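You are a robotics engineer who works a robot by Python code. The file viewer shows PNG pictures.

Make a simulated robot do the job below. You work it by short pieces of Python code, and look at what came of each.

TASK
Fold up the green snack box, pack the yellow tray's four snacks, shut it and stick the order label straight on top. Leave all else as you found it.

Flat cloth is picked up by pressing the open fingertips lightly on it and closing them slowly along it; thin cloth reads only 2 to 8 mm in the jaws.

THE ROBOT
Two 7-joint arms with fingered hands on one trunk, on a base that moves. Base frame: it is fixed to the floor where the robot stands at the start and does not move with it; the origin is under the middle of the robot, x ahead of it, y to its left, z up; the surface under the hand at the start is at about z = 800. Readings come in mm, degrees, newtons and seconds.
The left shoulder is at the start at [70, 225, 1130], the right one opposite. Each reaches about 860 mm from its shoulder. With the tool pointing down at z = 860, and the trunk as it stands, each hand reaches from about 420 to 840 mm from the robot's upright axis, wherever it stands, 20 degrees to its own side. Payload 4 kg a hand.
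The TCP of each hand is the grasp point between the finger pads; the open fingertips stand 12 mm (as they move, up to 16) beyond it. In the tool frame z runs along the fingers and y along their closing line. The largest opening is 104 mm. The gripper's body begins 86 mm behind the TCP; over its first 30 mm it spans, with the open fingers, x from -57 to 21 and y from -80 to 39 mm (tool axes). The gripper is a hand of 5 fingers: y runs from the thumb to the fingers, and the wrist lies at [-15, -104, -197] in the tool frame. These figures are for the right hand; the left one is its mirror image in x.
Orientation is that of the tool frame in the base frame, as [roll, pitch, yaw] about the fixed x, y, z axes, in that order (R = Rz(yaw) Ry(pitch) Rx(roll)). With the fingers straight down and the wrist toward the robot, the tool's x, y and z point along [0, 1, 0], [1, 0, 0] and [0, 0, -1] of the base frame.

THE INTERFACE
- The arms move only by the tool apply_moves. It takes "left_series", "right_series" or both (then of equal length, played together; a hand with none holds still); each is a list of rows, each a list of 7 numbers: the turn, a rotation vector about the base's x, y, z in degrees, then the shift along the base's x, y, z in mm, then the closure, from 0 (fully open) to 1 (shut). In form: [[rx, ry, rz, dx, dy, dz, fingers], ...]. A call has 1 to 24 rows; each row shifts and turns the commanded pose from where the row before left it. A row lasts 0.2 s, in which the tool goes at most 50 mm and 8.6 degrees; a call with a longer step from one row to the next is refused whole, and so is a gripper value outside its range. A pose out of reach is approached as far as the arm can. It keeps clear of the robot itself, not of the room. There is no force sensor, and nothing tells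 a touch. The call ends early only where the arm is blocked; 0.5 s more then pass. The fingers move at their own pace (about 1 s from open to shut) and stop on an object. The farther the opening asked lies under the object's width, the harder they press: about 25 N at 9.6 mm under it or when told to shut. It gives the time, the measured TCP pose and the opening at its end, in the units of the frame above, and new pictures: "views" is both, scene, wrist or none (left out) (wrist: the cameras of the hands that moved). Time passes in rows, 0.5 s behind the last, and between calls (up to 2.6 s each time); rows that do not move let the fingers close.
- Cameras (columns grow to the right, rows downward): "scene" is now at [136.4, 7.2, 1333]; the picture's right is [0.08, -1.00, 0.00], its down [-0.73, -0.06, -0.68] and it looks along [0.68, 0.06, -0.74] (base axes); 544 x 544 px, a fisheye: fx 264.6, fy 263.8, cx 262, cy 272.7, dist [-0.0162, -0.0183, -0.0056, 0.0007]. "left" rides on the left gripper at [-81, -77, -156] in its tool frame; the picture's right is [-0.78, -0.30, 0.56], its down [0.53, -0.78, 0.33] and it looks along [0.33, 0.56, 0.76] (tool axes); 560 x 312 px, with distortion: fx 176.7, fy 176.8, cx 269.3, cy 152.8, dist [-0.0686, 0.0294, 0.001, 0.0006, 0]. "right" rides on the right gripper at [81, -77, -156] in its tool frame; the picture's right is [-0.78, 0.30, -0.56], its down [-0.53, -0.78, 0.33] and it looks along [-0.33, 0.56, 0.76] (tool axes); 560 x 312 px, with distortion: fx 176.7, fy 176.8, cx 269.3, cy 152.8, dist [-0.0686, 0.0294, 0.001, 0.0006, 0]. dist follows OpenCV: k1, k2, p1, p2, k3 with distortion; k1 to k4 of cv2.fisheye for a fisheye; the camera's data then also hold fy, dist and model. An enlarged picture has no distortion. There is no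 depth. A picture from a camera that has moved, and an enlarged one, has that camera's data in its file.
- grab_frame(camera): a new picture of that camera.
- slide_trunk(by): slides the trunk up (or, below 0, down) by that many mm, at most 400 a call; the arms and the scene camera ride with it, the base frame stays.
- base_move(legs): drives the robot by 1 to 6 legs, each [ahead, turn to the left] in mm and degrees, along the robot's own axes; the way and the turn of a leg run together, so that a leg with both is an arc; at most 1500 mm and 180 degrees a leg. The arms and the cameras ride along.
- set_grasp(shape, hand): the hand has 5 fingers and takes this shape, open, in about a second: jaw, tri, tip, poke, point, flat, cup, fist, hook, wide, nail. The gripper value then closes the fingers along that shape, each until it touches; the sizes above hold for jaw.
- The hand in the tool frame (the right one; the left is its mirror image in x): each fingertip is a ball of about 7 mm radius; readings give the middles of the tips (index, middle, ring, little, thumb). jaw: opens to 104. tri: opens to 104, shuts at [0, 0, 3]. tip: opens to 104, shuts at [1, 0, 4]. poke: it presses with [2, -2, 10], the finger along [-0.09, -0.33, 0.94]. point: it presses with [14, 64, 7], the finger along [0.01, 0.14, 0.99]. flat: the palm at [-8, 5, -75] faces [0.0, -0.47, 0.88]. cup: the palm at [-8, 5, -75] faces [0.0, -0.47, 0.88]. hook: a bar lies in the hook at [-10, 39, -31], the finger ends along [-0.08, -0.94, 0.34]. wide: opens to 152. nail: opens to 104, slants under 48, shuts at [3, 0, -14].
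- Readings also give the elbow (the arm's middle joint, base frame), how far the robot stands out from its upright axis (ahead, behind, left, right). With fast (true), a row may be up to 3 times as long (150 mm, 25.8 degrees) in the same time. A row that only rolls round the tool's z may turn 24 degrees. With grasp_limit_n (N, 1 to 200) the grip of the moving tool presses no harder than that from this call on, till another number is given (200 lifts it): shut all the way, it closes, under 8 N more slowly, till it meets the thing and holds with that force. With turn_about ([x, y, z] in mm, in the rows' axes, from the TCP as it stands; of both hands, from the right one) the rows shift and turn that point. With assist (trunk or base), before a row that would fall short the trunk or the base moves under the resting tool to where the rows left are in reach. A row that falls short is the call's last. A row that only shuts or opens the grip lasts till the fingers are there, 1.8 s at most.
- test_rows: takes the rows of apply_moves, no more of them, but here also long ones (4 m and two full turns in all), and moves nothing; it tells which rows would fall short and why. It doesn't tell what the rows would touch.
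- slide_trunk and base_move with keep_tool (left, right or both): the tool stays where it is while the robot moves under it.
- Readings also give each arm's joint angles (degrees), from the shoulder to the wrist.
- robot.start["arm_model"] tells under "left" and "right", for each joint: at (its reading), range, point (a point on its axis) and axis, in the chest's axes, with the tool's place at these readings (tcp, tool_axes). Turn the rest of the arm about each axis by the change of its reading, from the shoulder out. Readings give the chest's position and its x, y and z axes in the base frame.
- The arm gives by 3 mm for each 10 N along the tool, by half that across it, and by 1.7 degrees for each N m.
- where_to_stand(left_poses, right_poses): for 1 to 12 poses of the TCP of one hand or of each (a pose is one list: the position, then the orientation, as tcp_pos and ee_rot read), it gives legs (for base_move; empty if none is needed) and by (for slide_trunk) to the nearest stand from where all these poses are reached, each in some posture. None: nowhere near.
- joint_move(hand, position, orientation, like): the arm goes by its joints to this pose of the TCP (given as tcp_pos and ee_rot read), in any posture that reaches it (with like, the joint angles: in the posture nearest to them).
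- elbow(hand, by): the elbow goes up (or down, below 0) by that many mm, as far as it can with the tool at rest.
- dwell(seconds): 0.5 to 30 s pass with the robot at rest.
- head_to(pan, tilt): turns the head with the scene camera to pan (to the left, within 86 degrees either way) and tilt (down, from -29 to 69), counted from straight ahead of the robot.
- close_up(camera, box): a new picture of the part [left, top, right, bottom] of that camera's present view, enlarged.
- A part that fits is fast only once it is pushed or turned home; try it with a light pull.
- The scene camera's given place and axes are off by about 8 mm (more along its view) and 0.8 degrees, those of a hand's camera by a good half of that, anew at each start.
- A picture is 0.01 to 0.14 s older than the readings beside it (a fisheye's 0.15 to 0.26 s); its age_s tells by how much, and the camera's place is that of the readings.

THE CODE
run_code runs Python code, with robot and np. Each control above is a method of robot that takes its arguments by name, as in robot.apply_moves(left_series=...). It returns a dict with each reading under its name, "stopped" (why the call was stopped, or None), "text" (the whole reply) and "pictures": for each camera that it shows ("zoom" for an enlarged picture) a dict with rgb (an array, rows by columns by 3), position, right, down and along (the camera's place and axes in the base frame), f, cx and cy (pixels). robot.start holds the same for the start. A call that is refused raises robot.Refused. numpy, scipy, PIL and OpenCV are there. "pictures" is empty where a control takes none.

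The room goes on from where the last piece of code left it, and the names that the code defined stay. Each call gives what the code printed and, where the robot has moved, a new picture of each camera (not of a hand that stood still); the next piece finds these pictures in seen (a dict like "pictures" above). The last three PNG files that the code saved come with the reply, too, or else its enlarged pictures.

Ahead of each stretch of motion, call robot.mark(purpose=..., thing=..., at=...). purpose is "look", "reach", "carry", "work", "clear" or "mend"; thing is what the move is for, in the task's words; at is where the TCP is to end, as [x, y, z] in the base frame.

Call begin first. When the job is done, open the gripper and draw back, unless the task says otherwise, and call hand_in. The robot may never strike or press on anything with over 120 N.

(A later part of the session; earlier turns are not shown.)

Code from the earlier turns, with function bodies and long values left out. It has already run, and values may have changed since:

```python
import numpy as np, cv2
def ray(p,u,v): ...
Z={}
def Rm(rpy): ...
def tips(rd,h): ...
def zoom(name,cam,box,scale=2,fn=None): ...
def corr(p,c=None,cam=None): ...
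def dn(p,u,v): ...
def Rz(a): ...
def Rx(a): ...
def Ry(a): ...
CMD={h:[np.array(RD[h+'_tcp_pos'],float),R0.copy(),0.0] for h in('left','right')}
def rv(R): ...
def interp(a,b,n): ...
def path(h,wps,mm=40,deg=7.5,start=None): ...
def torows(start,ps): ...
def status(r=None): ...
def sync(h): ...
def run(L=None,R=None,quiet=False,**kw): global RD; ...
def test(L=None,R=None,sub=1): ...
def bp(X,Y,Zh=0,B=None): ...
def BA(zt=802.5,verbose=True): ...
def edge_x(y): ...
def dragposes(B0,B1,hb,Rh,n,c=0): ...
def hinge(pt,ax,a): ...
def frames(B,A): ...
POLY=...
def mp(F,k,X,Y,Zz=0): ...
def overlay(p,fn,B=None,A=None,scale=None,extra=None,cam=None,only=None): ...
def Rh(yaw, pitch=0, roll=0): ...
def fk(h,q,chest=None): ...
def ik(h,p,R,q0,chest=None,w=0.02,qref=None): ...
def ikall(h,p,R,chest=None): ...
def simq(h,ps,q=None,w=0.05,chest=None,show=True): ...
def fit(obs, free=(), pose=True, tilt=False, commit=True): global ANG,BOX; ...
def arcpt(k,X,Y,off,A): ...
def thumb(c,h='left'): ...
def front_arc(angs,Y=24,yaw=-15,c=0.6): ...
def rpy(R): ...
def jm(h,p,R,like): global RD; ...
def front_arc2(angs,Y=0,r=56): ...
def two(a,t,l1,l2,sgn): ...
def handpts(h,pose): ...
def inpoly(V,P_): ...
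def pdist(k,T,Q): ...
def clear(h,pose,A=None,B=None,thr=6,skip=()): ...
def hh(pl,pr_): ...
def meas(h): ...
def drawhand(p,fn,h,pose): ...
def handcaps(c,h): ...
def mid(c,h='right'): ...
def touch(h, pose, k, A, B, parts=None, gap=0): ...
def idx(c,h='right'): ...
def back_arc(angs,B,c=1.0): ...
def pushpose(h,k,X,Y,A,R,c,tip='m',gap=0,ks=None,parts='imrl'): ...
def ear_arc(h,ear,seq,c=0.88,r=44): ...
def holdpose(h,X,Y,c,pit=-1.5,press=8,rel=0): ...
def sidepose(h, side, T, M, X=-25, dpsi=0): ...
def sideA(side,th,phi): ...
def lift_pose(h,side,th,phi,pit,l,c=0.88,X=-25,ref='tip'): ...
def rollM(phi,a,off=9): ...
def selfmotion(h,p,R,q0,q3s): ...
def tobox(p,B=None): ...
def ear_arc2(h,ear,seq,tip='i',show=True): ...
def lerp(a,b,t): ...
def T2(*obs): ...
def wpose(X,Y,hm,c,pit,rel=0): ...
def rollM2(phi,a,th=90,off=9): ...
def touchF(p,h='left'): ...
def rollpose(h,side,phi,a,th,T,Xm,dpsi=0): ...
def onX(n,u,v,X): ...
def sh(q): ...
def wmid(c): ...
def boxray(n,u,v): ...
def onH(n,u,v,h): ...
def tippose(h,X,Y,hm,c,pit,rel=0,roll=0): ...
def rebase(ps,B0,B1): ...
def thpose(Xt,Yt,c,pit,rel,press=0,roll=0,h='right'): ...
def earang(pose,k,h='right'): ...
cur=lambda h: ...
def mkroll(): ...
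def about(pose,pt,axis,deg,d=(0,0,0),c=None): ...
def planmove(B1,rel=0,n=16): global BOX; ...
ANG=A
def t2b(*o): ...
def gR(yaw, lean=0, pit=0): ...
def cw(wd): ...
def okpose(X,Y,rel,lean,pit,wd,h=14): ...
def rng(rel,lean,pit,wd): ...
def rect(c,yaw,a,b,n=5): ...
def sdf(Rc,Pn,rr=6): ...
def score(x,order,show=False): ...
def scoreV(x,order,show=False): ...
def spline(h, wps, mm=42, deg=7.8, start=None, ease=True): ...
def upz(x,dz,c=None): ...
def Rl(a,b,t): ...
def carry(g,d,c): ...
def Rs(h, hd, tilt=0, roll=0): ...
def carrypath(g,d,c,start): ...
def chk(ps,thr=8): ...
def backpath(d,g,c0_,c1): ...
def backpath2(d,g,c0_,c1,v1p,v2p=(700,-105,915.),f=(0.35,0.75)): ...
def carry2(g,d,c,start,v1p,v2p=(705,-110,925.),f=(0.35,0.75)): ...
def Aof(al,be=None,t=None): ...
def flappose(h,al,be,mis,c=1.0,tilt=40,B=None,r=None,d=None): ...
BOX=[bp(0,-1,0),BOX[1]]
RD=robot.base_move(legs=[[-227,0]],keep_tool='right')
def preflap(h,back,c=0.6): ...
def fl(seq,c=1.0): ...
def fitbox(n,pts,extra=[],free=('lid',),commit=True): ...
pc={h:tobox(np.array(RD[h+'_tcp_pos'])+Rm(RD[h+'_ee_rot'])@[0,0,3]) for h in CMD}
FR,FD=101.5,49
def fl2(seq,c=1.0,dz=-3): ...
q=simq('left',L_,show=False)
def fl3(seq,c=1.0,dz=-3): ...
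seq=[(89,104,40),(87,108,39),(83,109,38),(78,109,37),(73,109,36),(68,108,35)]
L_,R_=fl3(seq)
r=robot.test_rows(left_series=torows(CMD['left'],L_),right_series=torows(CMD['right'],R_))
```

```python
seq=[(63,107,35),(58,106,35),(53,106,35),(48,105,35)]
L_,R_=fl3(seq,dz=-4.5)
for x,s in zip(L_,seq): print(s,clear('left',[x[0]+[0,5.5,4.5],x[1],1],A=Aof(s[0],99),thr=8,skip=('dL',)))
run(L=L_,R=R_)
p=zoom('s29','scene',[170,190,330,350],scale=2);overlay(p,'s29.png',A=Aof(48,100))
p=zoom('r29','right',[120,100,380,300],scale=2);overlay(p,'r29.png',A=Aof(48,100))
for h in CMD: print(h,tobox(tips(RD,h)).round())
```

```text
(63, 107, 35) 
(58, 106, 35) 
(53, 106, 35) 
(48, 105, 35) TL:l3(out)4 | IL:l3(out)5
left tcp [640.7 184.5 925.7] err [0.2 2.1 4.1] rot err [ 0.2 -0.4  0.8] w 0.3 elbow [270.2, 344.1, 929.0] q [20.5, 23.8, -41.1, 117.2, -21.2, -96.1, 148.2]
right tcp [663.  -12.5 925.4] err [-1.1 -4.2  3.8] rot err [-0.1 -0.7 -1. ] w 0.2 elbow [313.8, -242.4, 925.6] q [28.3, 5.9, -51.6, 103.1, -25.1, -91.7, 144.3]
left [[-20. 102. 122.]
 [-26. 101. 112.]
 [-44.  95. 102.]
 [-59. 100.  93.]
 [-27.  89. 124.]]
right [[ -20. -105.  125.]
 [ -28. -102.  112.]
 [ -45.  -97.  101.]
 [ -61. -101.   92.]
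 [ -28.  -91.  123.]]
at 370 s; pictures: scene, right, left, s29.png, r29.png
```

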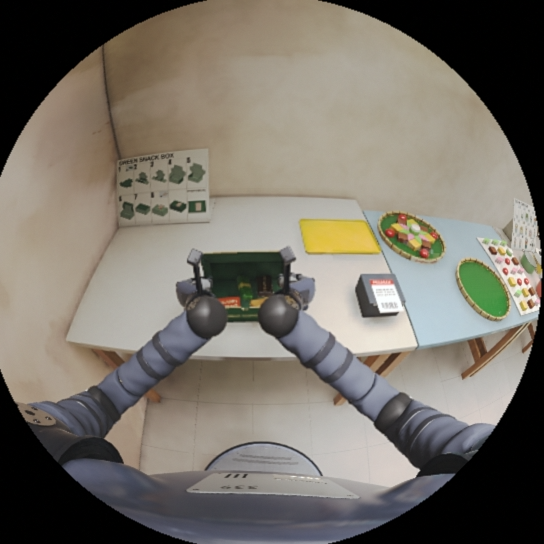

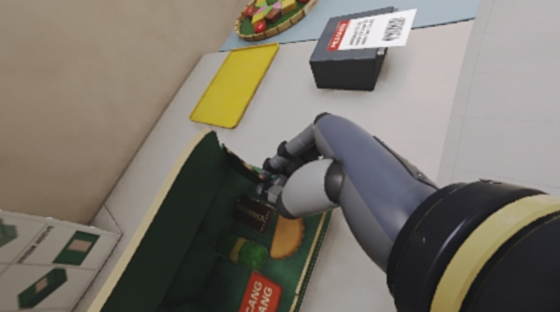

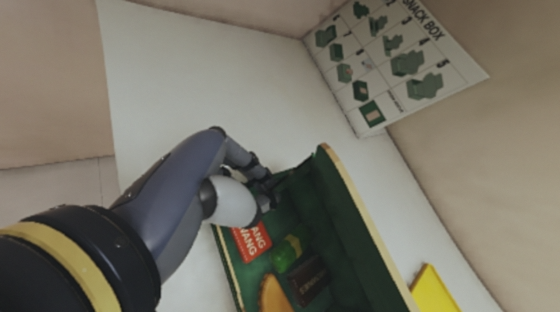

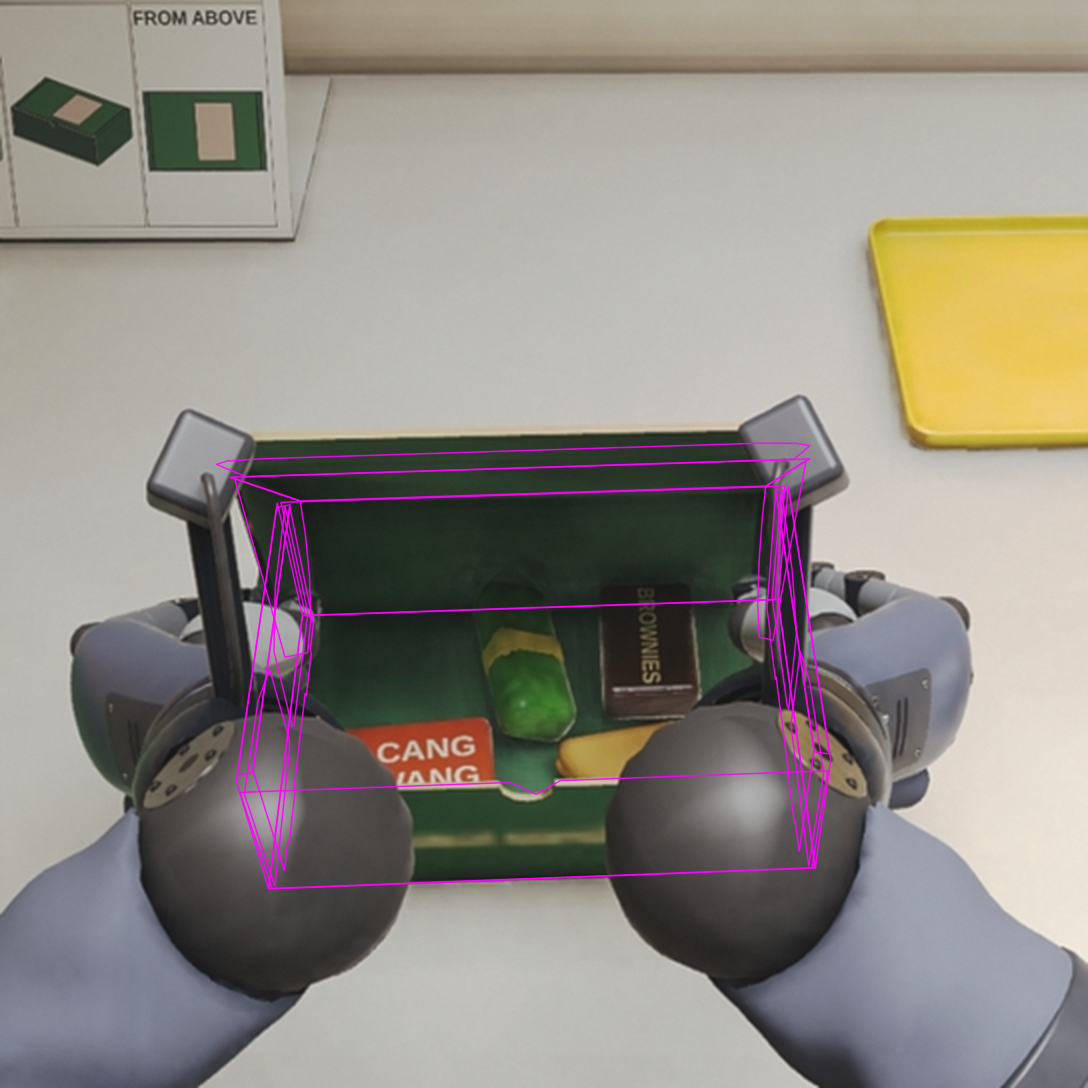

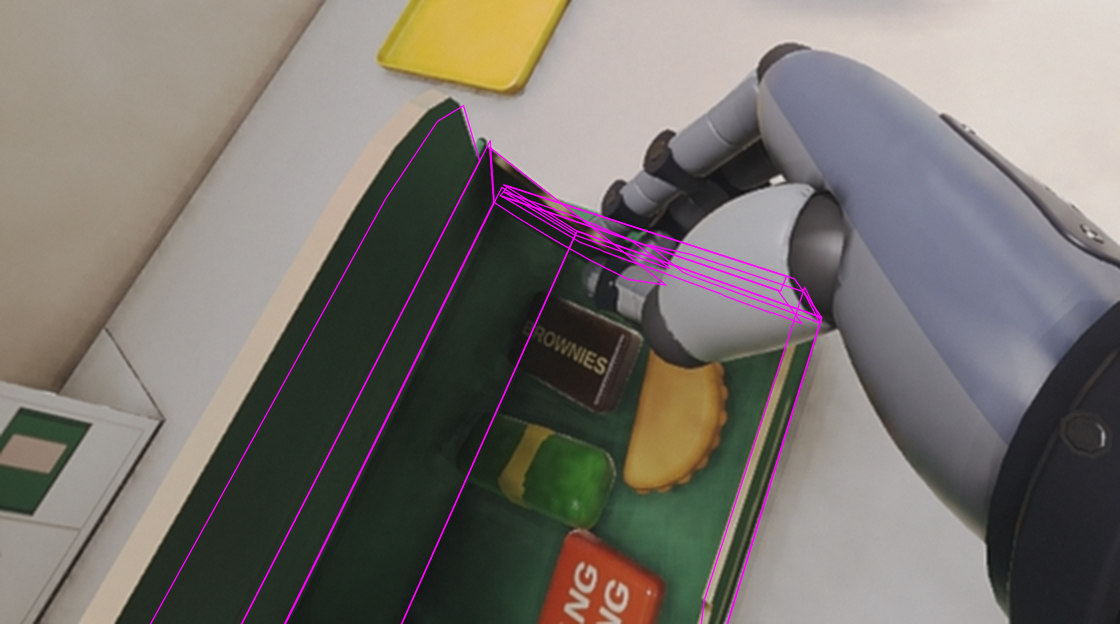

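```python
BOX=[bp(-0.5,1.5,0),BOX[1]];ANG.update(Aof(50,90,0))
POLY['tuck']=[(304.5,-103),(356,-103),(369,-97),(374.5,-83),(374.5,83),(369,97),(356,103),(304.5,103)]
def stoppose(rel,lean,pit,c,Y=-88,h=48,gap=0):
    R=gR(BOX[1]+rel,lean,pit);x=[np.zeros(3),R,c]
    N,Q,r=handpts('right',x);m=np.array([n in('i3','m3') for n in N]);Qb=Q@Rz(BOX[1])
    ti=(R@np.array([6,7+52*(1-c),3.5]))@Rz(BOX[1])
    p=np.array([80+gap-(Qb[m,0]-r[m]).min(),Y-ti[1],h-ti[2]])
    return [bp(*p),R,c]
def mind(h,x,A,skip=()):
    a=dict(ANG);a.update(A);F=frames(BOX,a);N,Q,r=handpts(h,x);best=(1e9,)
    for k in POLY:
        d=pdist(k,F[k],Q)[0]-r
        if k in('B','eBR','IR','SR','TR','base'): d=np.where([n in('i3','m3') for n in N],99,d)
        i=d.argmin();best=min(best,(d[i],k,N[i]))
    return best
out=[]
for rel in (15,30,45):
  for lean in (-20,-35,-50):
    for pit in (0,15,30):
      for c in (0.1,0.3,0.5):
        x=stoppose(rel,lean,pit,c);m=min(mind('right',x,Aof(a_,90,t_)) for a_,t_ in((58,0),(45,90),(10,90)))
        N,Q,r=handpts('right',x);zt=(Q[:,2]-r).min()-803
        if m[0]>2 and zt>4:
            q,e=ik('right',x[0],x[1],[50,26,-47,77,50,-29,55]);out.append((round(m[0],1),m[1:],round(zt),rel,lean,pit,c,tuple(int(v) for v in q),round(e,1),fk('right',q)[2][3].round()))
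for o in sorted(out,key=lambda o:-o[0])[:22]: print(o)
```

```text
(np.float64(12.5), ('B', np.str_('i2')), 13, 45, -50, 0, 0.3, (66, 0, -29, 7, 86, -75, -43), np.float64(52.5), array([ 456., -215., 1096.]))
(np.float64(11.7), ('B', np.str_('i2')), 24, 45, -35, 0, 0.5, (69, -2, -29, 7, 78, -69, -47), np.float64(30.4), array([ 459., -200., 1109.]))
(np.float64(11.2), ('SR', np.str_('t2')), 13, 45, -50, 0, 0.5, (66, 0, -29, 7, 87, -74, -43), np.float64(57.1), array([ 456., -212., 1097.]))
(np.float64(10.0), ('B', np.str_('i2')), 14, 45, -50, 15, 0.3, (62, 1, -22, 7, 92, -74, -58), np.float64(53.7), array([ 448., -224., 1076.]))
(np.float64(9.8), ('B', np.str_('i2')), 24, 45, -35, 0, 0.3, (68, -1, -29, 7, 78, -71, -48), np.float64(25.6), array([ 460., -204., 1108.]))
(np.float64(8.9), ('SR', np.str_('t2')), 14, 45, -50, 15, 0.5, (63, 0, -24, 7, 94, -73, -57), np.float64(57.1), array([ 449., -220., 1078.]))
(np.float64(8.7), ('B', np.str_('i2')), 24, 30, -35, 0, 0.3, (58, 4, -35, 30, 79, -64, -25), np.float64(0.1), array([ 436., -240., 1053.]))
(np.float64(8.7), ('SR', np.str_('t2')), 13, 30, -50, 0, 0.3, (64, 0, -21, 7, 82, -69, -37), np.float64(13.7), array([ 452., -216., 1086.]))
(np.float64(8.7), ('B', np.str_('i2')), 32, 45, -20, 0, 0.5, (70, -4, -32, 7, 71, -65, -49), np.float64(2.5), array([ 461., -186., 1117.]))
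(np.float64(8.7), ('B', np.str_('i2')), 21, 45, -35, 15, 0.5, (65, 0, -21, 7, 85, -68, -63), np.float64(24.7), array([ 453., -213., 1088.]))
(np.float64(8.3), ('B', np.str_('i2')), 16, 45, -50, 0, 0.1, (66, 0, -27, 7, 85, -76, -44), np.float64(48.1), array([ 456., -219., 1095.]))
(np.float64(6.7), ('SR', np.str_('t2')), 14, 30, -50, 15, 0.3, (60, 0, -14, 7, 89, -68, -55), np.float64(13.1), array([ 443., -223., 1065.]))
(np.float64(6.7), ('B', np.str_('i2')), 15, 45, -35, 15, 0.3, (64, 0, -21, 7, 85, -69, -63), np.float64(21.1), array([ 452., -217., 1086.]))
(np.float64(6.6), ('B', np.str_('i2')), 32, 45, -20, 0, 0.3, (66, 0, -37, 19, 73, -67, -44), np.float64(0.1), array([ 454., -210., 1091.]))
(np.float64(6.4), ('B', np.str_('i2')), 32, 30, -20, 0, 0.3, (57, 11, -51, 49, 72, -56, -10), np.float64(0.0), array([ 429., -274., 1046.]))
(np.float64(5.9), ('B', np.str_('i2')), 9, 45, -50, 15, 0.1, (62, 1, -22, 7, 92, -75, -59), np.float64(50.4), array([ 447., -228., 1074.]))
(np.float64(5.5), ('B', np.str_('i2')), 24, 45, -35, 0, 0.1, (68, -1, -28, 7, 77, -72, -48), np.float64(20.8), array([ 460., -208., 1107.]))
(np.float64(5.4), ('B', np.str_('i2')), 16, 30, -50, 0, 0.1, (64, 0, -20, 7, 82, -70, -38), np.float64(8.0), array([ 452., -219., 1084.]))
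(np.float64(5.4), ('B', np.str_('i2')), 22, 45, -20, 15, 0.5, (57, 3, -31, 28, 82, -60, -54), np.float64(0.1), array([ 434., -234., 1048.]))
(np.float64(4.9), ('B', np.str_('i2')), 15, 30, -35, 15, 0.3, (49, 7, -29, 38, 86, -57, -39), np.float64(0.0), array([ 408., -256., 1011.]))
(np.float64(4.7), ('SR', np.str_('t2')), 5, 45, -35, 30, 0.5, (60, 0, -14, 7, 92, -68, -78), np.float64(29.1), array([ 443., -221., 1066.]))
(np.float64(3.4), ('B', np.str_('i2')), 24, 30, -35, 0, 0.1, (56, 7, -37, 36, 80, -64, -22), np.float64(0.0), array([ 429., -256., 1041.]))
at 370 s; pictures: none, as the robot has not moved
```

```python
TY=-58
def tuckpose(al,t,pit,c=1.0,d=55,back=0,rel=0):
    F=frames(BOX,Aof(al,90,t));p=mp(F,'tuck',304.5+d+back,TY,-0.8);R=Rh(BOX[1]+rel,pit)
    return [p-R@[0,0,3],R,c]
ST=stoppose(30,-23,0,0.3,Y=-84,h=46,gap=1.5)
print(mind('right',ST,Aof(55,90,0)),mind('right',ST,Aof(5,90,90)))
for t,pit in [(0,56),(25,64),(50,74),(72,84)]:
    x=tuckpose(50,t,pit);print(t,hh(x,ST),clear('left',x,A=Aof(50,90,t),thr=5))
# release
rel_={}
for h,s in(('left',1),('right',-1)):
    c0=CMD[h];Rb=Rz(BOX[1]);pb=tobox(c0[0]+c0[1]@[0,0,3])
    o=Rb@[0,s*106.5-pb[1],0]
    w=[[c0[0]+o*0.5,c0[1],1.0],[c0[0]+o,c0[1],1.0],[c0[0]+o+[0,0,2],c0[1],0.86],[c0[0]+o+[0,0,4],c0[1],0.8],[c0[0]+o+Rb@[-14,0,9],c0[1],0.8],[c0[0]+o+Rb@[-34,s*1,16],c0[1],0.8],[c0[0]+o+Rb@[-52,s*12,22],c0[1],0.8]]
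    rel_[h]=w
    for x in w[2:]: print(h,tobox(x[0]).round(),clear(h,x,A=Aof(52,89,0),thr=5))
PT=tuckpose(52,0,56,0.6,back=52)
lw=rel_['left'][-1]
lp=rel_['left']+spline('left',[[bp(-120,105,175),Rl(lw[1],PT[1],0.2),0.7],[bp(-135,40,235),Rl(lw[1],PT[1],0.6),0.6],[bp(-110,-35,275),Rl(lw[1],PT[1],0.92),0.6],PT],start=lw,mm=34,deg=8)
rw=rel_['right'][-1]
SA=[ST[0]+Rz(BOX[1])@[16,-22,35],ST[1],0.3]
rp=rel_['right']+spline('right',[[bp(-75,-175,150),Rl(rw[1],ST[1],0.22),0.6],[bp(0,-195,135),Rl(rw[1],ST[1],0.6),0.4],[bp(60,-165,105),Rl(rw[1],ST[1],0.9),0.3],SA],start=rw,mm=34,deg=8)
print(len(lp),len(rp))
for i in range(7,max(len(lp),len(rp))):
    a=lp[min(i,len(lp)-1)];b=rp[min(i,len(rp)-1)]
    print(i,hh(a,b),'|',clear('left',a,A=Aof(52,89,0),thr=10),'|',clear('right',b,A=Aof(52,89,0),thr=10),'| zmin',round(min(handpts('right',b)[1][:,2]-handpts('right',b)[2])))
ql=simq('left',lp+[tuckpose(50,t,p_) for t,p_ in[(0,56),(25,64),(50,74),(72,84)]],show=False);print([(x.round(),fk('left',x)[2][3].round()) for x in (ql[8],ql[12],ql[16],ql[-5],ql[-3],ql[-1])])
qr=simq('right',rp+[ST],show=False);print([(x.round(),fk('right',x)[2][3].round()) for x in (qr[8],qr[12],qr[16],qr[-1])])
```

```text
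(np.float64(5.821466607701128), 'SR', np.str_('t2')) (np.float64(5.821466607701128), 'SR', np.str_('t2'))
0 i3-cam 55 tuck:l3(out)-5,t2(in)-2,r3(out)-1,i3(out)-1
25 i3-cam 60 tuck:t2(in)-1,m3(out)-1,i3(out)-1,l3(out)-1
50 i3-cam 66 tuck:t2(in)-2,m3(out)-1,i3(out)-1,r3(out)1
72 i3-cam 72 tuck:t2(in)-2,m3(out)-2,i3(out)-2,r3(out)0
left [-26. 108. 121.] SL:l3(out)2 | TL:l3(out)2 | dL:m3(out)2,i3(out)4
left [-26. 108. 123.] SL:l3(out)4 | TL:l3(out)4 | dL:m3(out)5
left [-40. 108. 128.] dL:m3(out)5
left [-60. 109. 135.] 
left [-78. 120. 141.] 
right [ -26. -108.  121.] SR:l3(out)2 | TR:l3(out)2 | dR:m3(out)2,i3(out)4
right [ -26. -108.  123.] SR:l3(out)4 | TR:l3(out)4 | dR:m3(out)5
right [ -40. -108.  128.] dR:m3(out)5
right [ -60. -109.  135.] 
right [ -78. -120.  141.] 
20 22
7 wrist-wrist 133 |  |  | zmin 907
8 wrist-wrist 165 |  |  | zmin 912
9 cam-cam 181 |  |  | zmin 915
10 cam-cam 173 |  |  | zmin 916
11 cam-cam 170 |  |  | zmin 917
12 cam-cam 171 |  |  | zmin 917
13 cam-cam 176 |  |  | zmin 916
14 cam-cam 185 |  |  | zmin 915
15 cam-cam 192 |  |  | zmin 914
16 i3-cam 195 |  |  | zmin 912
17 i3-cam 171 |  |  | zmin 907
18 i3-cam 144 |  |  | zmin 902
19 i3-cam 113 |  |  | zmin 894
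20 i3-cam 105 |  |  | zmin 883
21 i3-cam 92 |  |  | zmin 867
[(array([  18.,   31.,  -49.,  137.,  -30., -109.,  137.]), array([246., 381., 937.])), (array([  30.,   28.,  -65.,  138.,  -43., -115.,  110.]), array([302., 361., 953.])), (array([  42.,   21.,  -76.,  134.,  -47., -113.,   83.]), array([361., 325., 981.])), (array([  53.,   18.,  -77.,  124.,  -38., -102.,   71.]), array([ 402.,  309., 1020.])), (array([ 48.,  21., -86., 114., -52., -96.,  84.]), array([380., 323., 998.])), (array([ 45.,  18., -97.,  95., -76., -99., 101.]), array([369., 310., 982.]))]
[(array([ 25.,  25., -48., 123., -11., -87., 131.]), array([ 288., -349.,  938.])), (array([ 35.,  41., -48., 116.,  17., -60., 106.]), array([ 305., -429., 1003.])), (array([ 53.,  40., -59.,  91.,  58., -42.,  54.]), array([ 362., -425., 1059.])), (array([ 61.,  12., -61.,  46.,  85., -53., -13.]), array([ 437., -277., 1062.]))]
at 370 s; pictures: none, as the robot has not moved
```

```python
LAM=-22
def tuckpose(al,t,pit,c=1.0,d=54,back=0):
    F=frames(BOX,Aof(al,90,t));p=mp(F,'tuck',304.5+d+back,TY,-0.8);R=Rh(BOX[1],pit)@Ry(LAM)
    return [p-R@[0,0,3],R,c]
for t,pit in [(0,54),(25,63),(50,73),(72,84)]:
    x=tuckpose(50,t,pit);print(t,hh(x,ST),clear('left',x,A=Aof(50,90,t),thr=5))
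PT=tuckpose(52,0,54,0.6,back=48)
lp=rel_['left']+spline('left',[[bp(-108,128,178),Rl(lw[1],PT[1],0.3),0.7],[bp(-122,70,232),Rl(lw[1],PT[1],0.68),0.6],[bp(-108,-20,268),Rl(lw[1],PT[1],0.95),0.6],PT],start=lw,mm=34,deg=8)
for i in range(7,max(len(lp),len(rp))):
    a=lp[min(i,len(lp)-1)];b=rp[min(i,len(rp)-1)]
    s=[clear('left',a,A=Aof(al,89,0),thr=10) for al in(49,56)]
    if any(s): print(i,hh(a,b),s)
ql=simq('left',lp+[tuckpose(50,t,p_) for t,p_ in[(0,54),(25,63),(50,73),(72,84)]],show=False);print(len(lp),min(x[5] for x in ql),[(x.round(),fk('left',x)[2][3].round()) for x in (ql[8],ql[12],ql[-5],ql[-1])])
n=max(len(lp),len(rp));pad=lambda s:s+[s[-1]]*(n-len(s))
r=robot.test_rows(left_series=torows(CMD['left'],pad(lp)),right_series=torows(CMD['right'],pad(rp)));print(r['text'][:300])
```

```text
0 i3-cam 56 tuck:i3(out)-2,t2(in)-1,l3(out)-1,m3(out)-0
25 i3-cam 61 tuck:t2(in)-1,m3(out)-1,l3(out)-1,i3(out)-1
50 i3-cam 67 tuck:m3(out)-3,r3(out)-3,l3(out)-2,t2(in)-2
72 i3-cam 73 tuck:r3(out)-5,m3(out)-4,l3(out)-3,t2(in)-2
20 -101.28131503110346 [(array([ 14.,  37., -45., 136., -27., -99., 141.]), array([227., 410., 949.])), (array([ 19.,  46., -55., 142., -37., -90., 124.]), array([232., 452., 986.])), (array([ 45.,  32., -69., 130., -31., -75.,  84.]), array([ 356.,  383., 1010.])), (array([ 37.,  30., -85., 100., -89., -73., 120.]), array([323., 374., 974.]))]
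every row is in reach
left fingertips at the last pose, as now bent (base frame): [[614.0, 23.0, 1084.0], [616.0, 36.0, 1081.0], [610.0, 53.0, 1075.0], [608.0, 72.0, 1080.0], [605.0, 26.0, 1073.0]]
right fingertips at the last pose, as now bent (base frame): [[763.0, -22.0, 884.0], [773.0, -37.0, 87
at 370 s; pictures: scene
```

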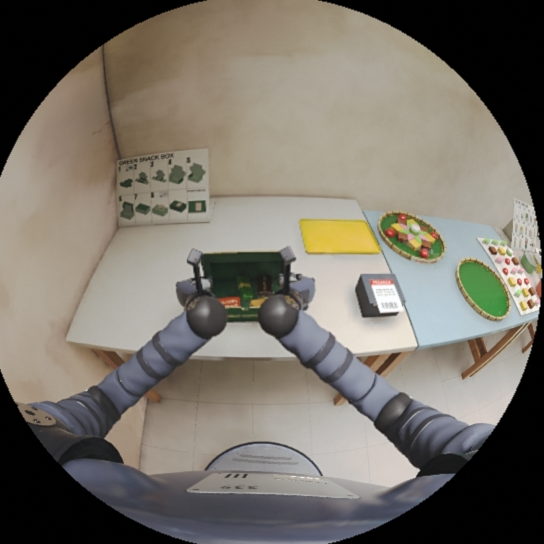

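```python
robot.mark(purpose='reach',thing='tuck flap of the lid',at=[float(v) for v in tuckpose(50,0,54)[0]])
run(L=lp,R=rp)
p=zoom('s30','scene',[170,190,330,350],scale=2);overlay(p,'s30.png',A=Aof(50,90,0))
p=zoom('r30','right',[0,0,400,300],scale=2);overlay(p,'r30.png',A=Aof(50,90,0))
p=zoom('l30','left',[200,80,480,312],scale=2);overlay(p,'l30.png',A=Aof(50,90,0))
```

```text
left tcp [ 608.2   26.  1080.4] err [-0.5  0.2 -0.1] rot err [-0.3  0.1  0. ] w 43.0 elbow [351.1, 373.0, 995.7] q [42.0, 30.6, -65.7, 131.1, -31.4, -74.4, 81.3]
right tcp [762.5 -33.1 885. ] err [-2.1 -0.8  0.1] rot err [-0.1  0.1 -0.1] w 72.7 elbow [447.2, -290.8, 1088.0] q [66.5, 14.4, -64.2, 45.1, 90.9, -55.2, -13.4]
at 375 s; pictures: scene, right, left, s30.png, r30.png, l30.png
```

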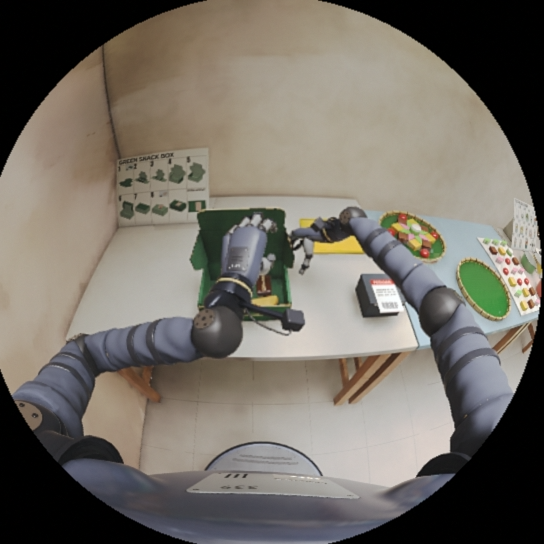

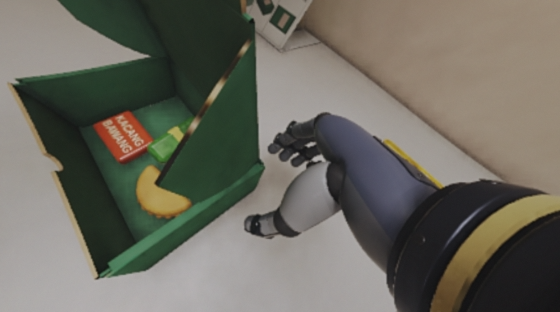

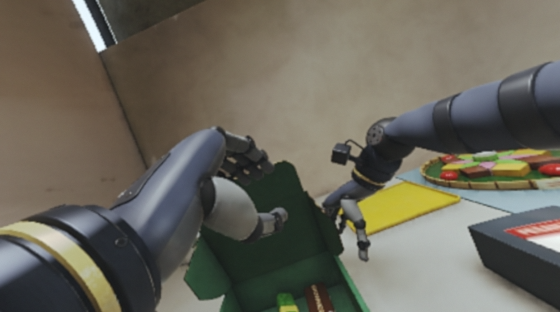

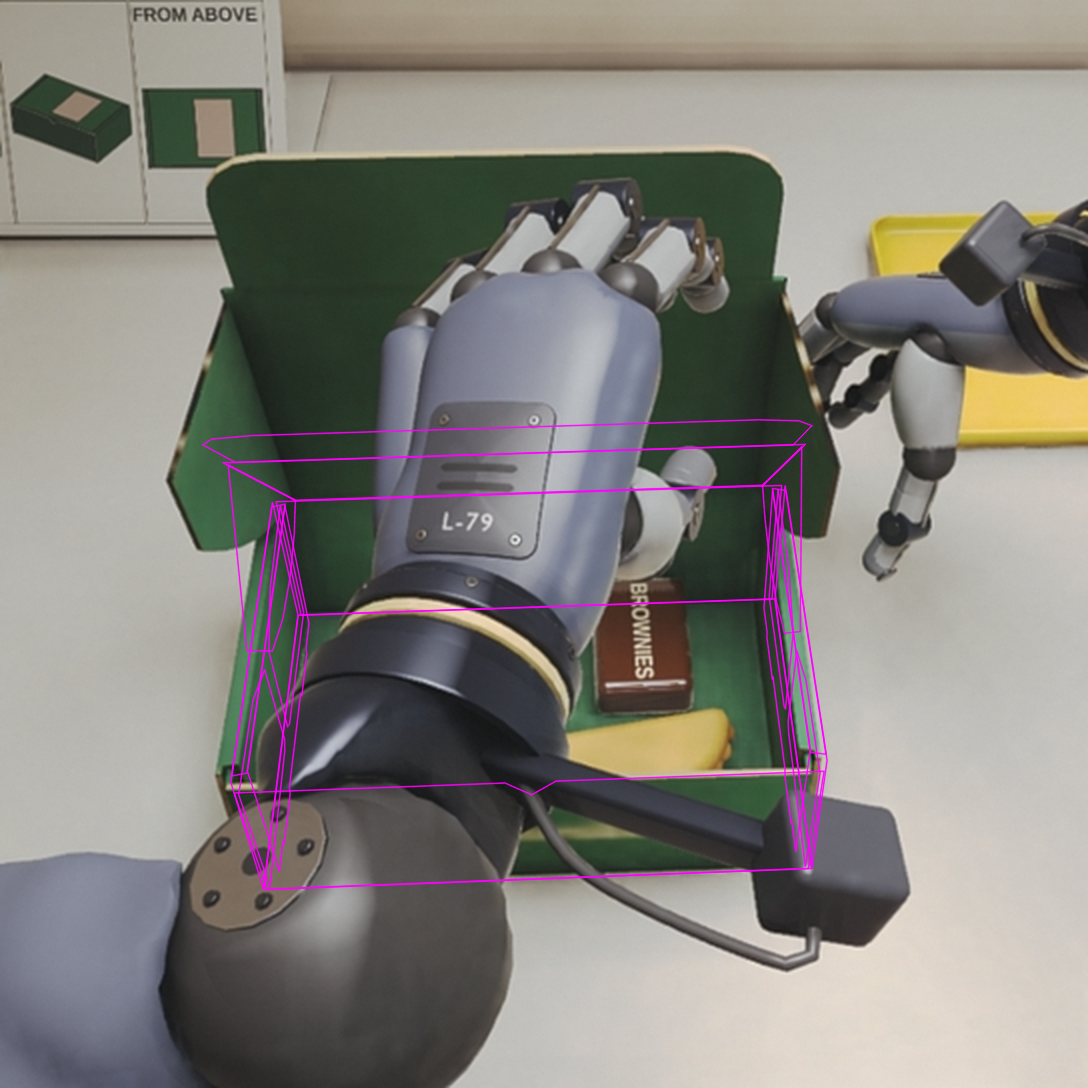

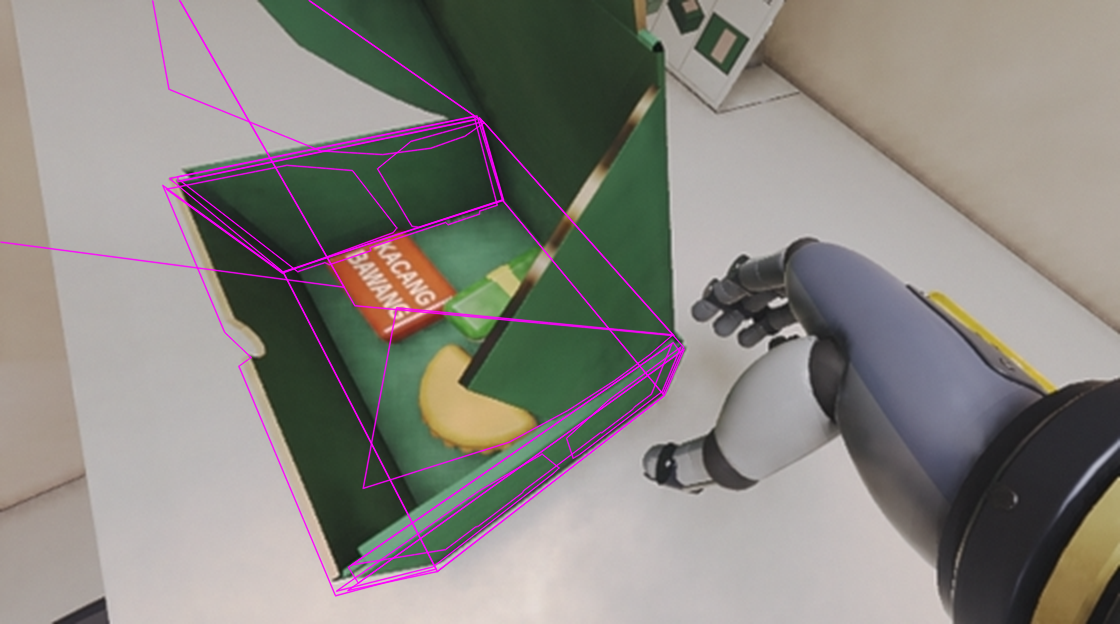

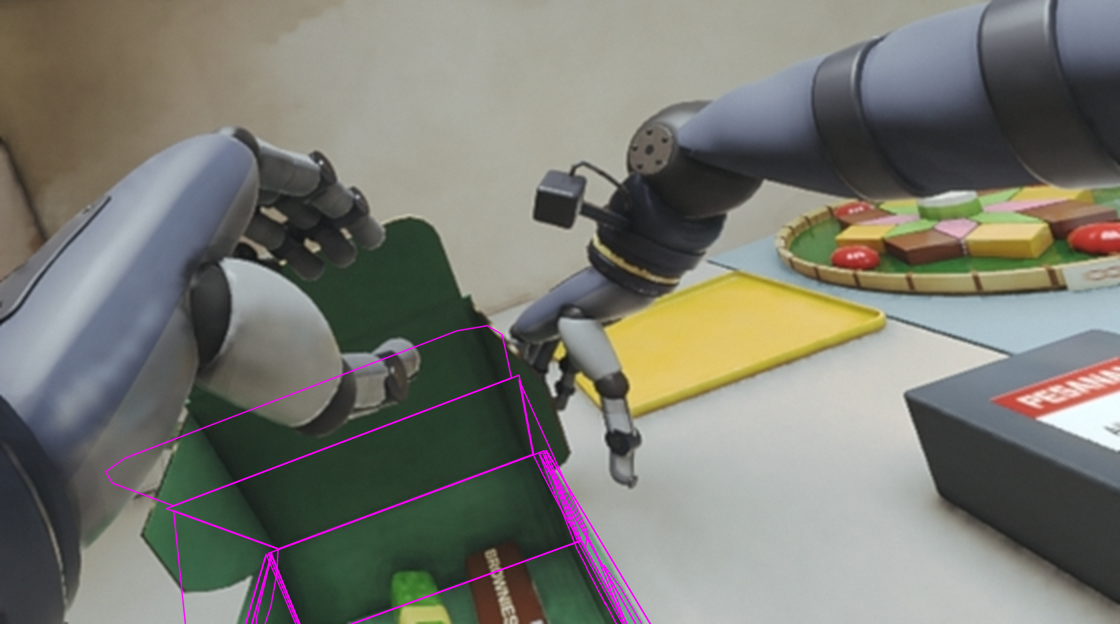

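```python
ANG.update(Aof(76,75,0))
B,A=fitbox('s30',[(227,788,'F',-154.3,116),(815,768,'F',-154.3,-116),(222,290,'lid',304,107.5),(785,278,'lid',304,-107.5),(169,481,'dL',272,176),(199,549,'dL',220,176),(838,467,'dR',272,-176),(826,536,'dR',220,-176)],
  extra=[('r30',660,47,'lid',304,-107.5),('r30',464,384,'dR',272,-176),('r30',336,578,'F',-154.3,-116),('r30',181,186,'F',-154.3,116),('l30',143,536,'dL',272,176),('l30',186,591,'dL',220,176),('l30',470,297,'lid',304,-107.5)],free=['lid','dL','dR','F'])
print('alpha',180-ANG['B']-ANG['lid'])
overlay(Z['r30'],'r30.png')
p=zoom('r31','right',[175,140,280,230],scale=2,fn='r31.png')
p=zoom('r32','right',[90,15,200,90],scale=2,fn='r32.png')
```

```text
box [681.2  95.1 803. ] [6.4] {'lid': np.float64(14.4), 'dL': np.float64(70.7), 'dR': np.float64(74.6), 'F': np.float64(87.3)} res [ 2.5  1.   0.8  0.7  1.3  1.   0.3  0.9  0.5  1.4  1.7 10.3  1.7  1.3  1.7]
alpha 76.21507371365819
at 375 s; pictures: r30.png, r31.png, r32.png
```

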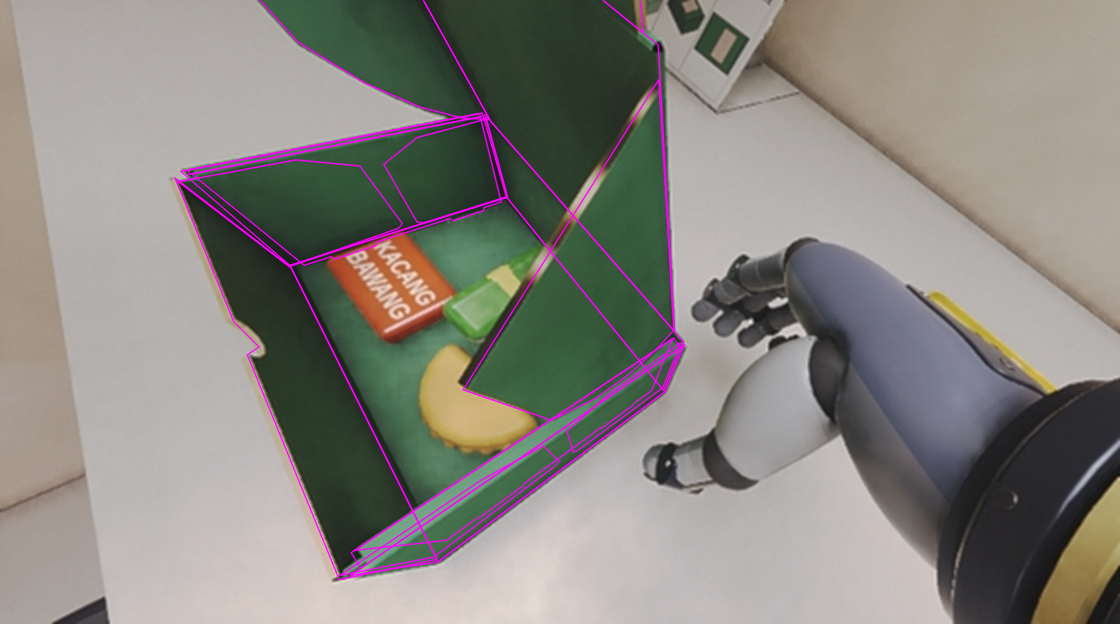

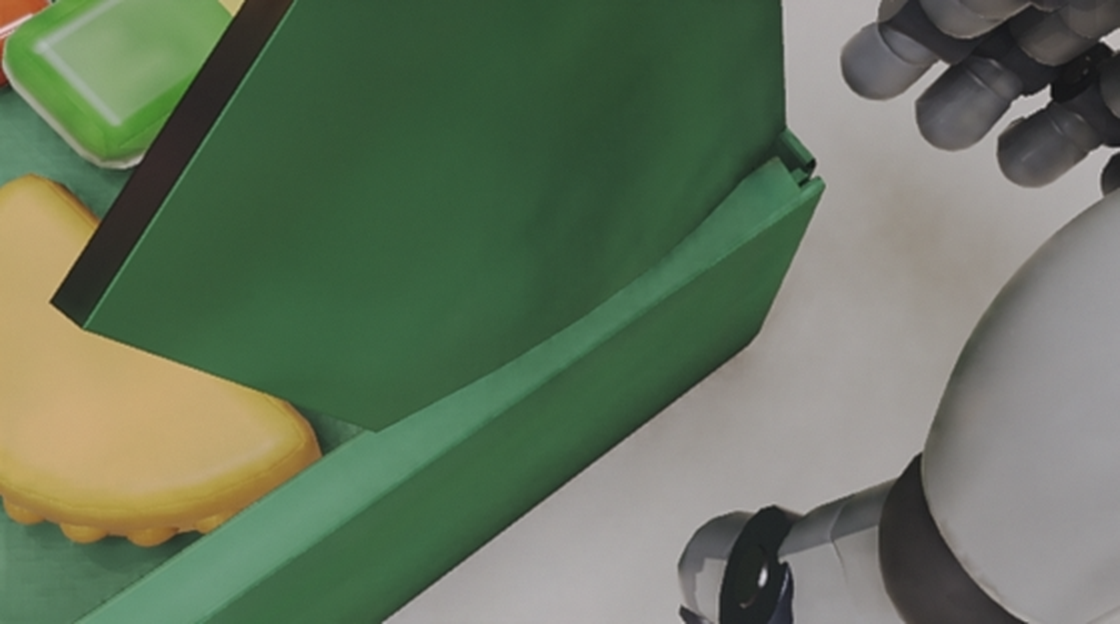

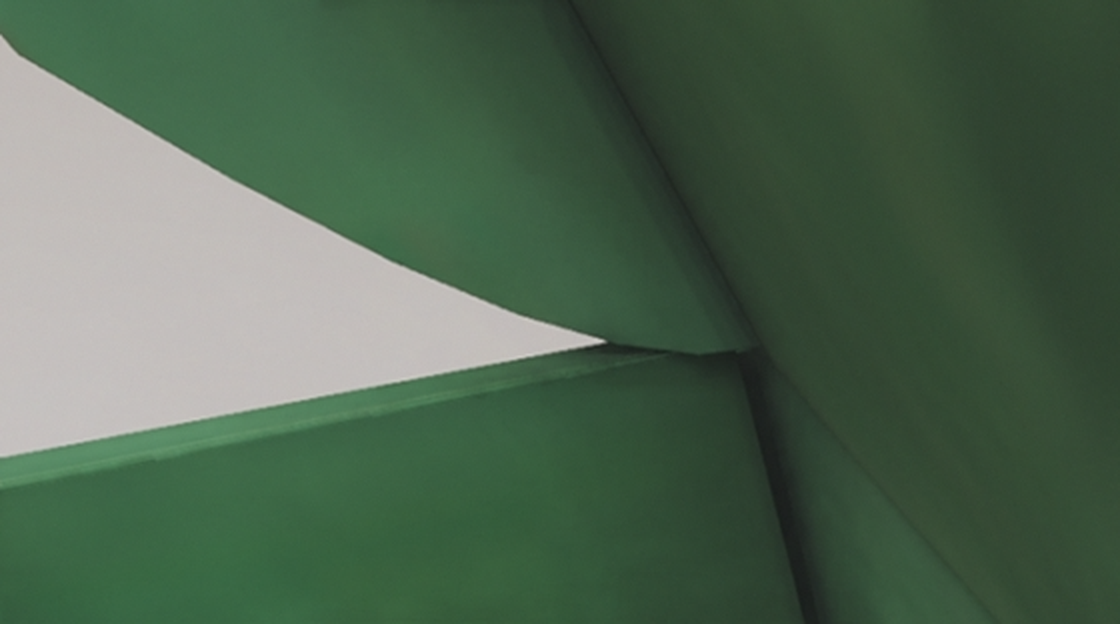

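```python
def onpanel(n,u,v,k,B,A):
    F=frames(B,A)[k];p=corr(Z[n]);d=ray(p,*dn(p,u,v));o=p['position'];nn=F[:3,2]
    X=o+d*((F[:3,3]-o)@nn)/(d@nn);return ((X-F[:3,3])@F[:3,:3])[:2]
Bq=[np.array([699.0,86.4,803.]),8.3];Aq=dict(ANG);Aq.update(lid=-3.4,dL=0,dR=0,B=89.35)
for uv in [(566,967),(580,958),(620,953),(680,934),(740,904),(803,861),(941,740),(979,545),(607,469),(590,700)]:
    x=onpanel('s23b',*uv,'lid',Bq,Aq);print(uv,round(x[0]-156,1),round(-x[1],1))
p=zoom('r33','right',[160,35,195,60],scale=2,fn='r33.png')
p=zoom('r34','right',[235,150,275,180],scale=2,fn='r34.png')
p=zoom('l33','left',[195,265,245,305],scale=2,fn='l33.png')
```

```text
(566, 967) -1.2 108.2
(580, 958) 1.6 111.0
(620, 953) 2.5 119.0
(680, 934) 7.6 130.8
(740, 904) 16.3 142.2
(803, 861) 28.9 153.6
(941, 740) 63.2 176.6
(979, 545) 115.9 176.5
(607, 469) 139.5 108.8
(590, 700) 80.0 108.9
at 375 s; pictures: r33.png, r34.png, l33.png
```

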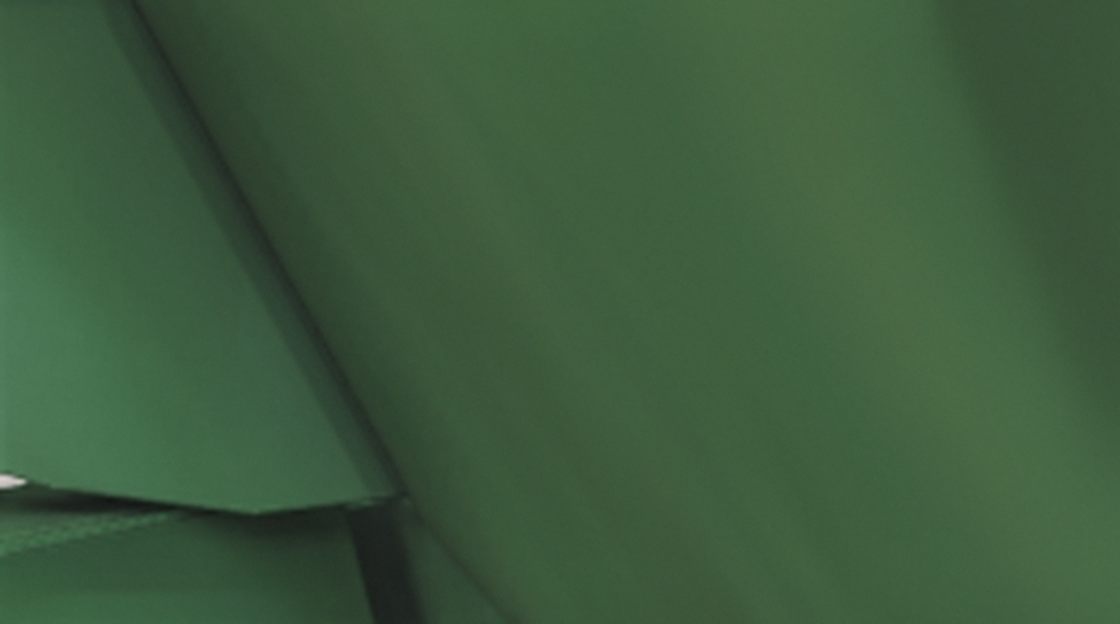

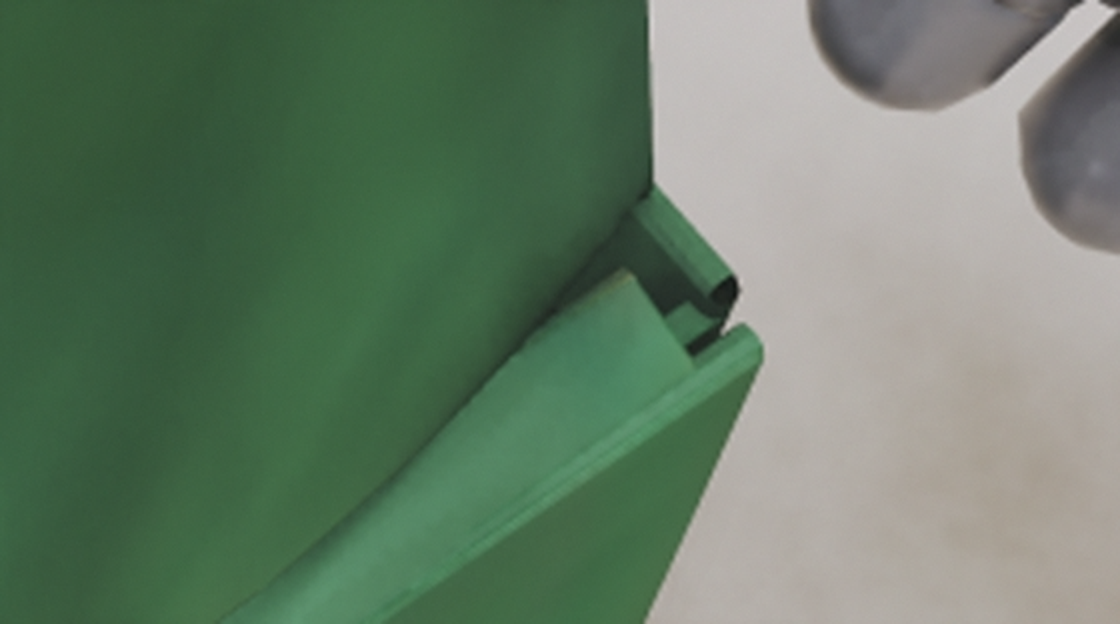

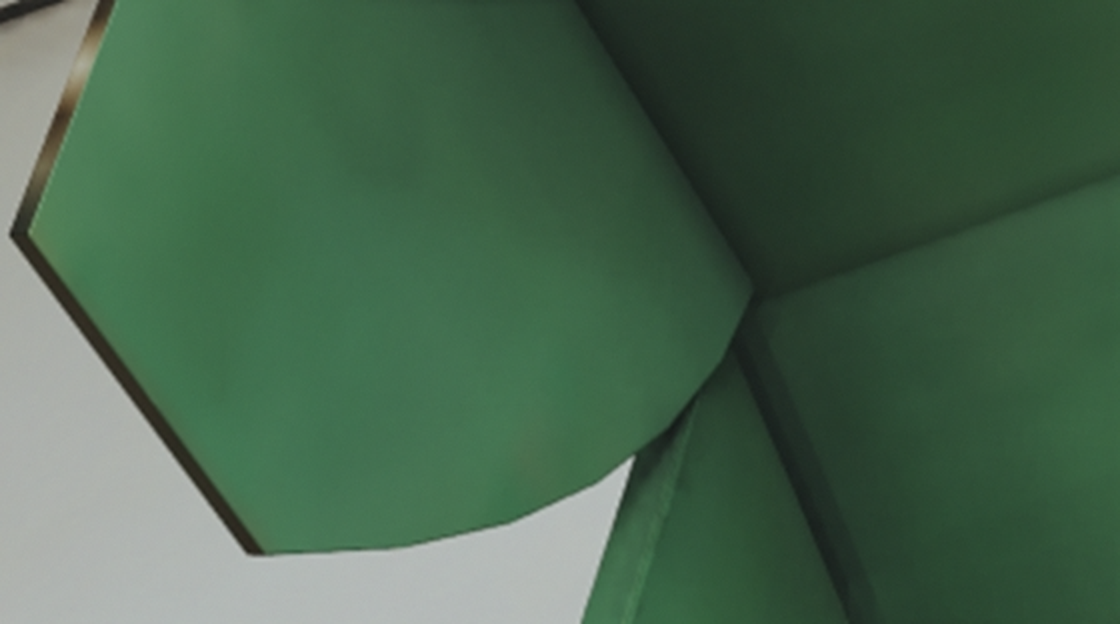

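```python
hv=[(1+0.0131*d*d,d) for d in np.linspace(0,69,7)]
POLY['dL']=[(156+r,107+d) for r,d in hv]+[(272,176),(296,107)];POLY['dR']=[(x,-y) for x,y in POLY['dL']]
def corner(h,al,be,c,lean,rt=98,dt=46,gap=0,B=None,al_o=None):
    # thumb tip on the dust flap's outer face, fingers on the lid's outer face
    s=1 if h=='left' else -1;B=B or BOX;F=frames(B,Aof(al,be));k='dL' if s>0 else 'dR'
    T=mp(F,k,156+rt,s*(107+dt),-0.8-1.5-7.6);Lr=F['lid'][:3,:3];u,e,n=Lr[:,0],-s*Lr[:,1],-Lr[:,2]
    O=mp(F,'lid',156,0,-0.8-1.5)
    def mk(psi):
        y=np.cos(psi)*n+np.sin(psi)*e;z0=np.cos(psi)*e-np.sin(psi)*n;z=np.cos(np.radians(lean))*z0-np.sin(np.radians(lean))*u
        R=np.stack([np.cross(y,z),y,z],1);return [T-R@thumb(c),R,c]
    def f(psi):
        N,Q,r=handpts(h,mk(psi));m=np.array([x in('i3','m3','r3') for x in N]);return ((Q[m]-O)@n-r[m]).min()-gap
    from scipy.optimize import brentq
    return mk(brentq(f,0.05,1.35))
for c in (0.45,0.52):
  for lean in (25,45):
    for al,be in [(76,70),(76,100),(58,100),(42,96)]:
        o=[]
        for h in('right','left'):
            x=corner(h,al,be,c,lean if al>60 else lean*0.5);q,e=ik(h,x[0],x[1],[60,20,-60,60,80,-45,20]);F=frames(BOX,Aof(al,be))['lid']
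            I=((x[0]+x[1]@np.array([6 if h=='right' else -6,7+52*(1-c),3.5]))-F[:3,3])@F[:3,:3]
            o.append((tuple(int(v) for v in q),round(e,1)))
        print(c,lean,al,be,'index r,Y',round(I[0]-156),round(I[1]),o,clear('left',x,A=Aof(al,be,72),thr=3))
```

```text
0.45 25 76 70 index r,Y 103 81 [((73, 1, -37, 7, 106, -85, -41), np.float64(13.3)), ((59, 28, -33, 35, 112, -87, -30), np.float64(0.0))] lid:i3(out)1 | dL:t2(out)0
0.45 25 76 100 index r,Y 103 65 [((62, 7, -37, 31, 108, -74, -27), np.float64(0.0)), ((49, 32, -31, 53, 114, -73, -20), np.float64(0.0))] lid:i3(out)1 | dL:t2(out)0
0.45 25 58 100 index r,Y 104 65 [((56, 7, -31, 32, 113, -78, -44), np.float64(0.0)), ((42, 29, -22, 53, 119, -78, -37), np.float64(0.0))] lid:i3(out)1,m3(out)3 | dL:t2(out)0
0.45 25 42 96 index r,Y 104 68 [((48, 10, -29, 44, 113, -74, -57), np.float64(0.0)), ((35, 30, -17, 60, 118, -76, -53), np.float64(0.0))] lid:i3(out)1,m3(out)3 | dL:t2(out)0
0.45 45 76 70 index r,Y 101 80 [((65, 12, -47, 44, 100, -70, -27), np.float64(0.0)), ((55, 38, -40, 62, 105, -70, -23), np.float64(0.0))] lid:i3(out)1 | dL:t2(out)0
0.45 45 76 100 index r,Y 101 65 [((60, 17, -49, 58, 97, -58, -13), np.float64(0.0)), ((50, 42, -40, 73, 103, -58, -12), np.float64(0.0))] lid:i3(out)1 | dL:t2(out)0
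0.45 45 58 100 index r,Y 103 65 [((51, 13, -35, 51, 109, -67, -37), np.float64(0.0)), ((38, 34, -23, 66, 115, -68, -35), np.float64(0.0))] lid:i3(out)1 | dL:t2(out)0
0.45 45 42 96 index r,Y 103 68 [((43, 15, -31, 60, 109, -63, -53), np.float64(0.0)), ((28, 33, -15, 73, 114, -65, -51), np.float64(0.0))] lid:i3(out)1 | dL:t2(out)0
0.52 25 76 70 index r,Y 103 91 [((67, 5, -36, 18, 107, -80, -34), np.float64(0.1)), ((52, 32, -31, 47, 114, -79, -24), np.float64(0.0))] lid:i3(out)1 | dL:t2(out)0
0.52 25 76 100 index r,Y 103 79 [((53, 14, -37, 50, 107, -61, -16), np.float64(0.0)), ((41, 36, -27, 65, 113, -62, -14), np.float64(0.0))] lid:i3(out)1 | dL:t2(out)0
0.52 25 58 100 index r,Y 104 79 [((47, 10, -27, 46, 115, -69, -39), np.float64(0.0)), ((33, 29, -14, 61, 120, -70, -35), np.float64(0.0))] lid:i3(out)1,m3(out)2 | dL:t2(out)0
0.52 25 42 96 index r,Y 104 82 [((41, 10, -23, 50, 116, -70, -57), np.float64(0.0)), ((28, 27, -8, 63, 120, -73, -53), np.float64(0.0))] lid:i3(out)1,m3(out)2 | dL:t2(out)0
0.52 45 76 70 index r,Y 101 91 [((61, 17, -47, 54, 99, -62, -18), np.float64(0.0)), ((51, 42, -39, 69, 105, -62, -16), np.float64(0.0))] lid:i3(out)1 | dL:t2(out)0
0.52 45 76 100 index r,Y 101 78 [((57, 22, -51, 69, 92, -48, 0), np.float64(0.0)), ((46, 47, -41, 82, 99, -47, -1), np.float64(0.0))] lid:i3(out)1 | dL:t2(out)0
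0.52 45 58 100 index r,Y 103 79 [((43, 15, -31, 60, 109, -58, -34), np.float64(0.0)), ((29, 33, -15, 73, 114, -60, -32), np.float64(0.0))] lid:i3(out)1 | dL:t2(out)0
0.52 45 42 96 index r,Y 103 82 [((36, 14, -25, 64, 111, -58, -54), np.float64(0.0)), ((21, 29, -6, 75, 114, -62, -52), np.float64(0.0))] lid:i3(out)1 | dL:t2(out)0
at 375 s; pictures: none, as the robot has not moved
```

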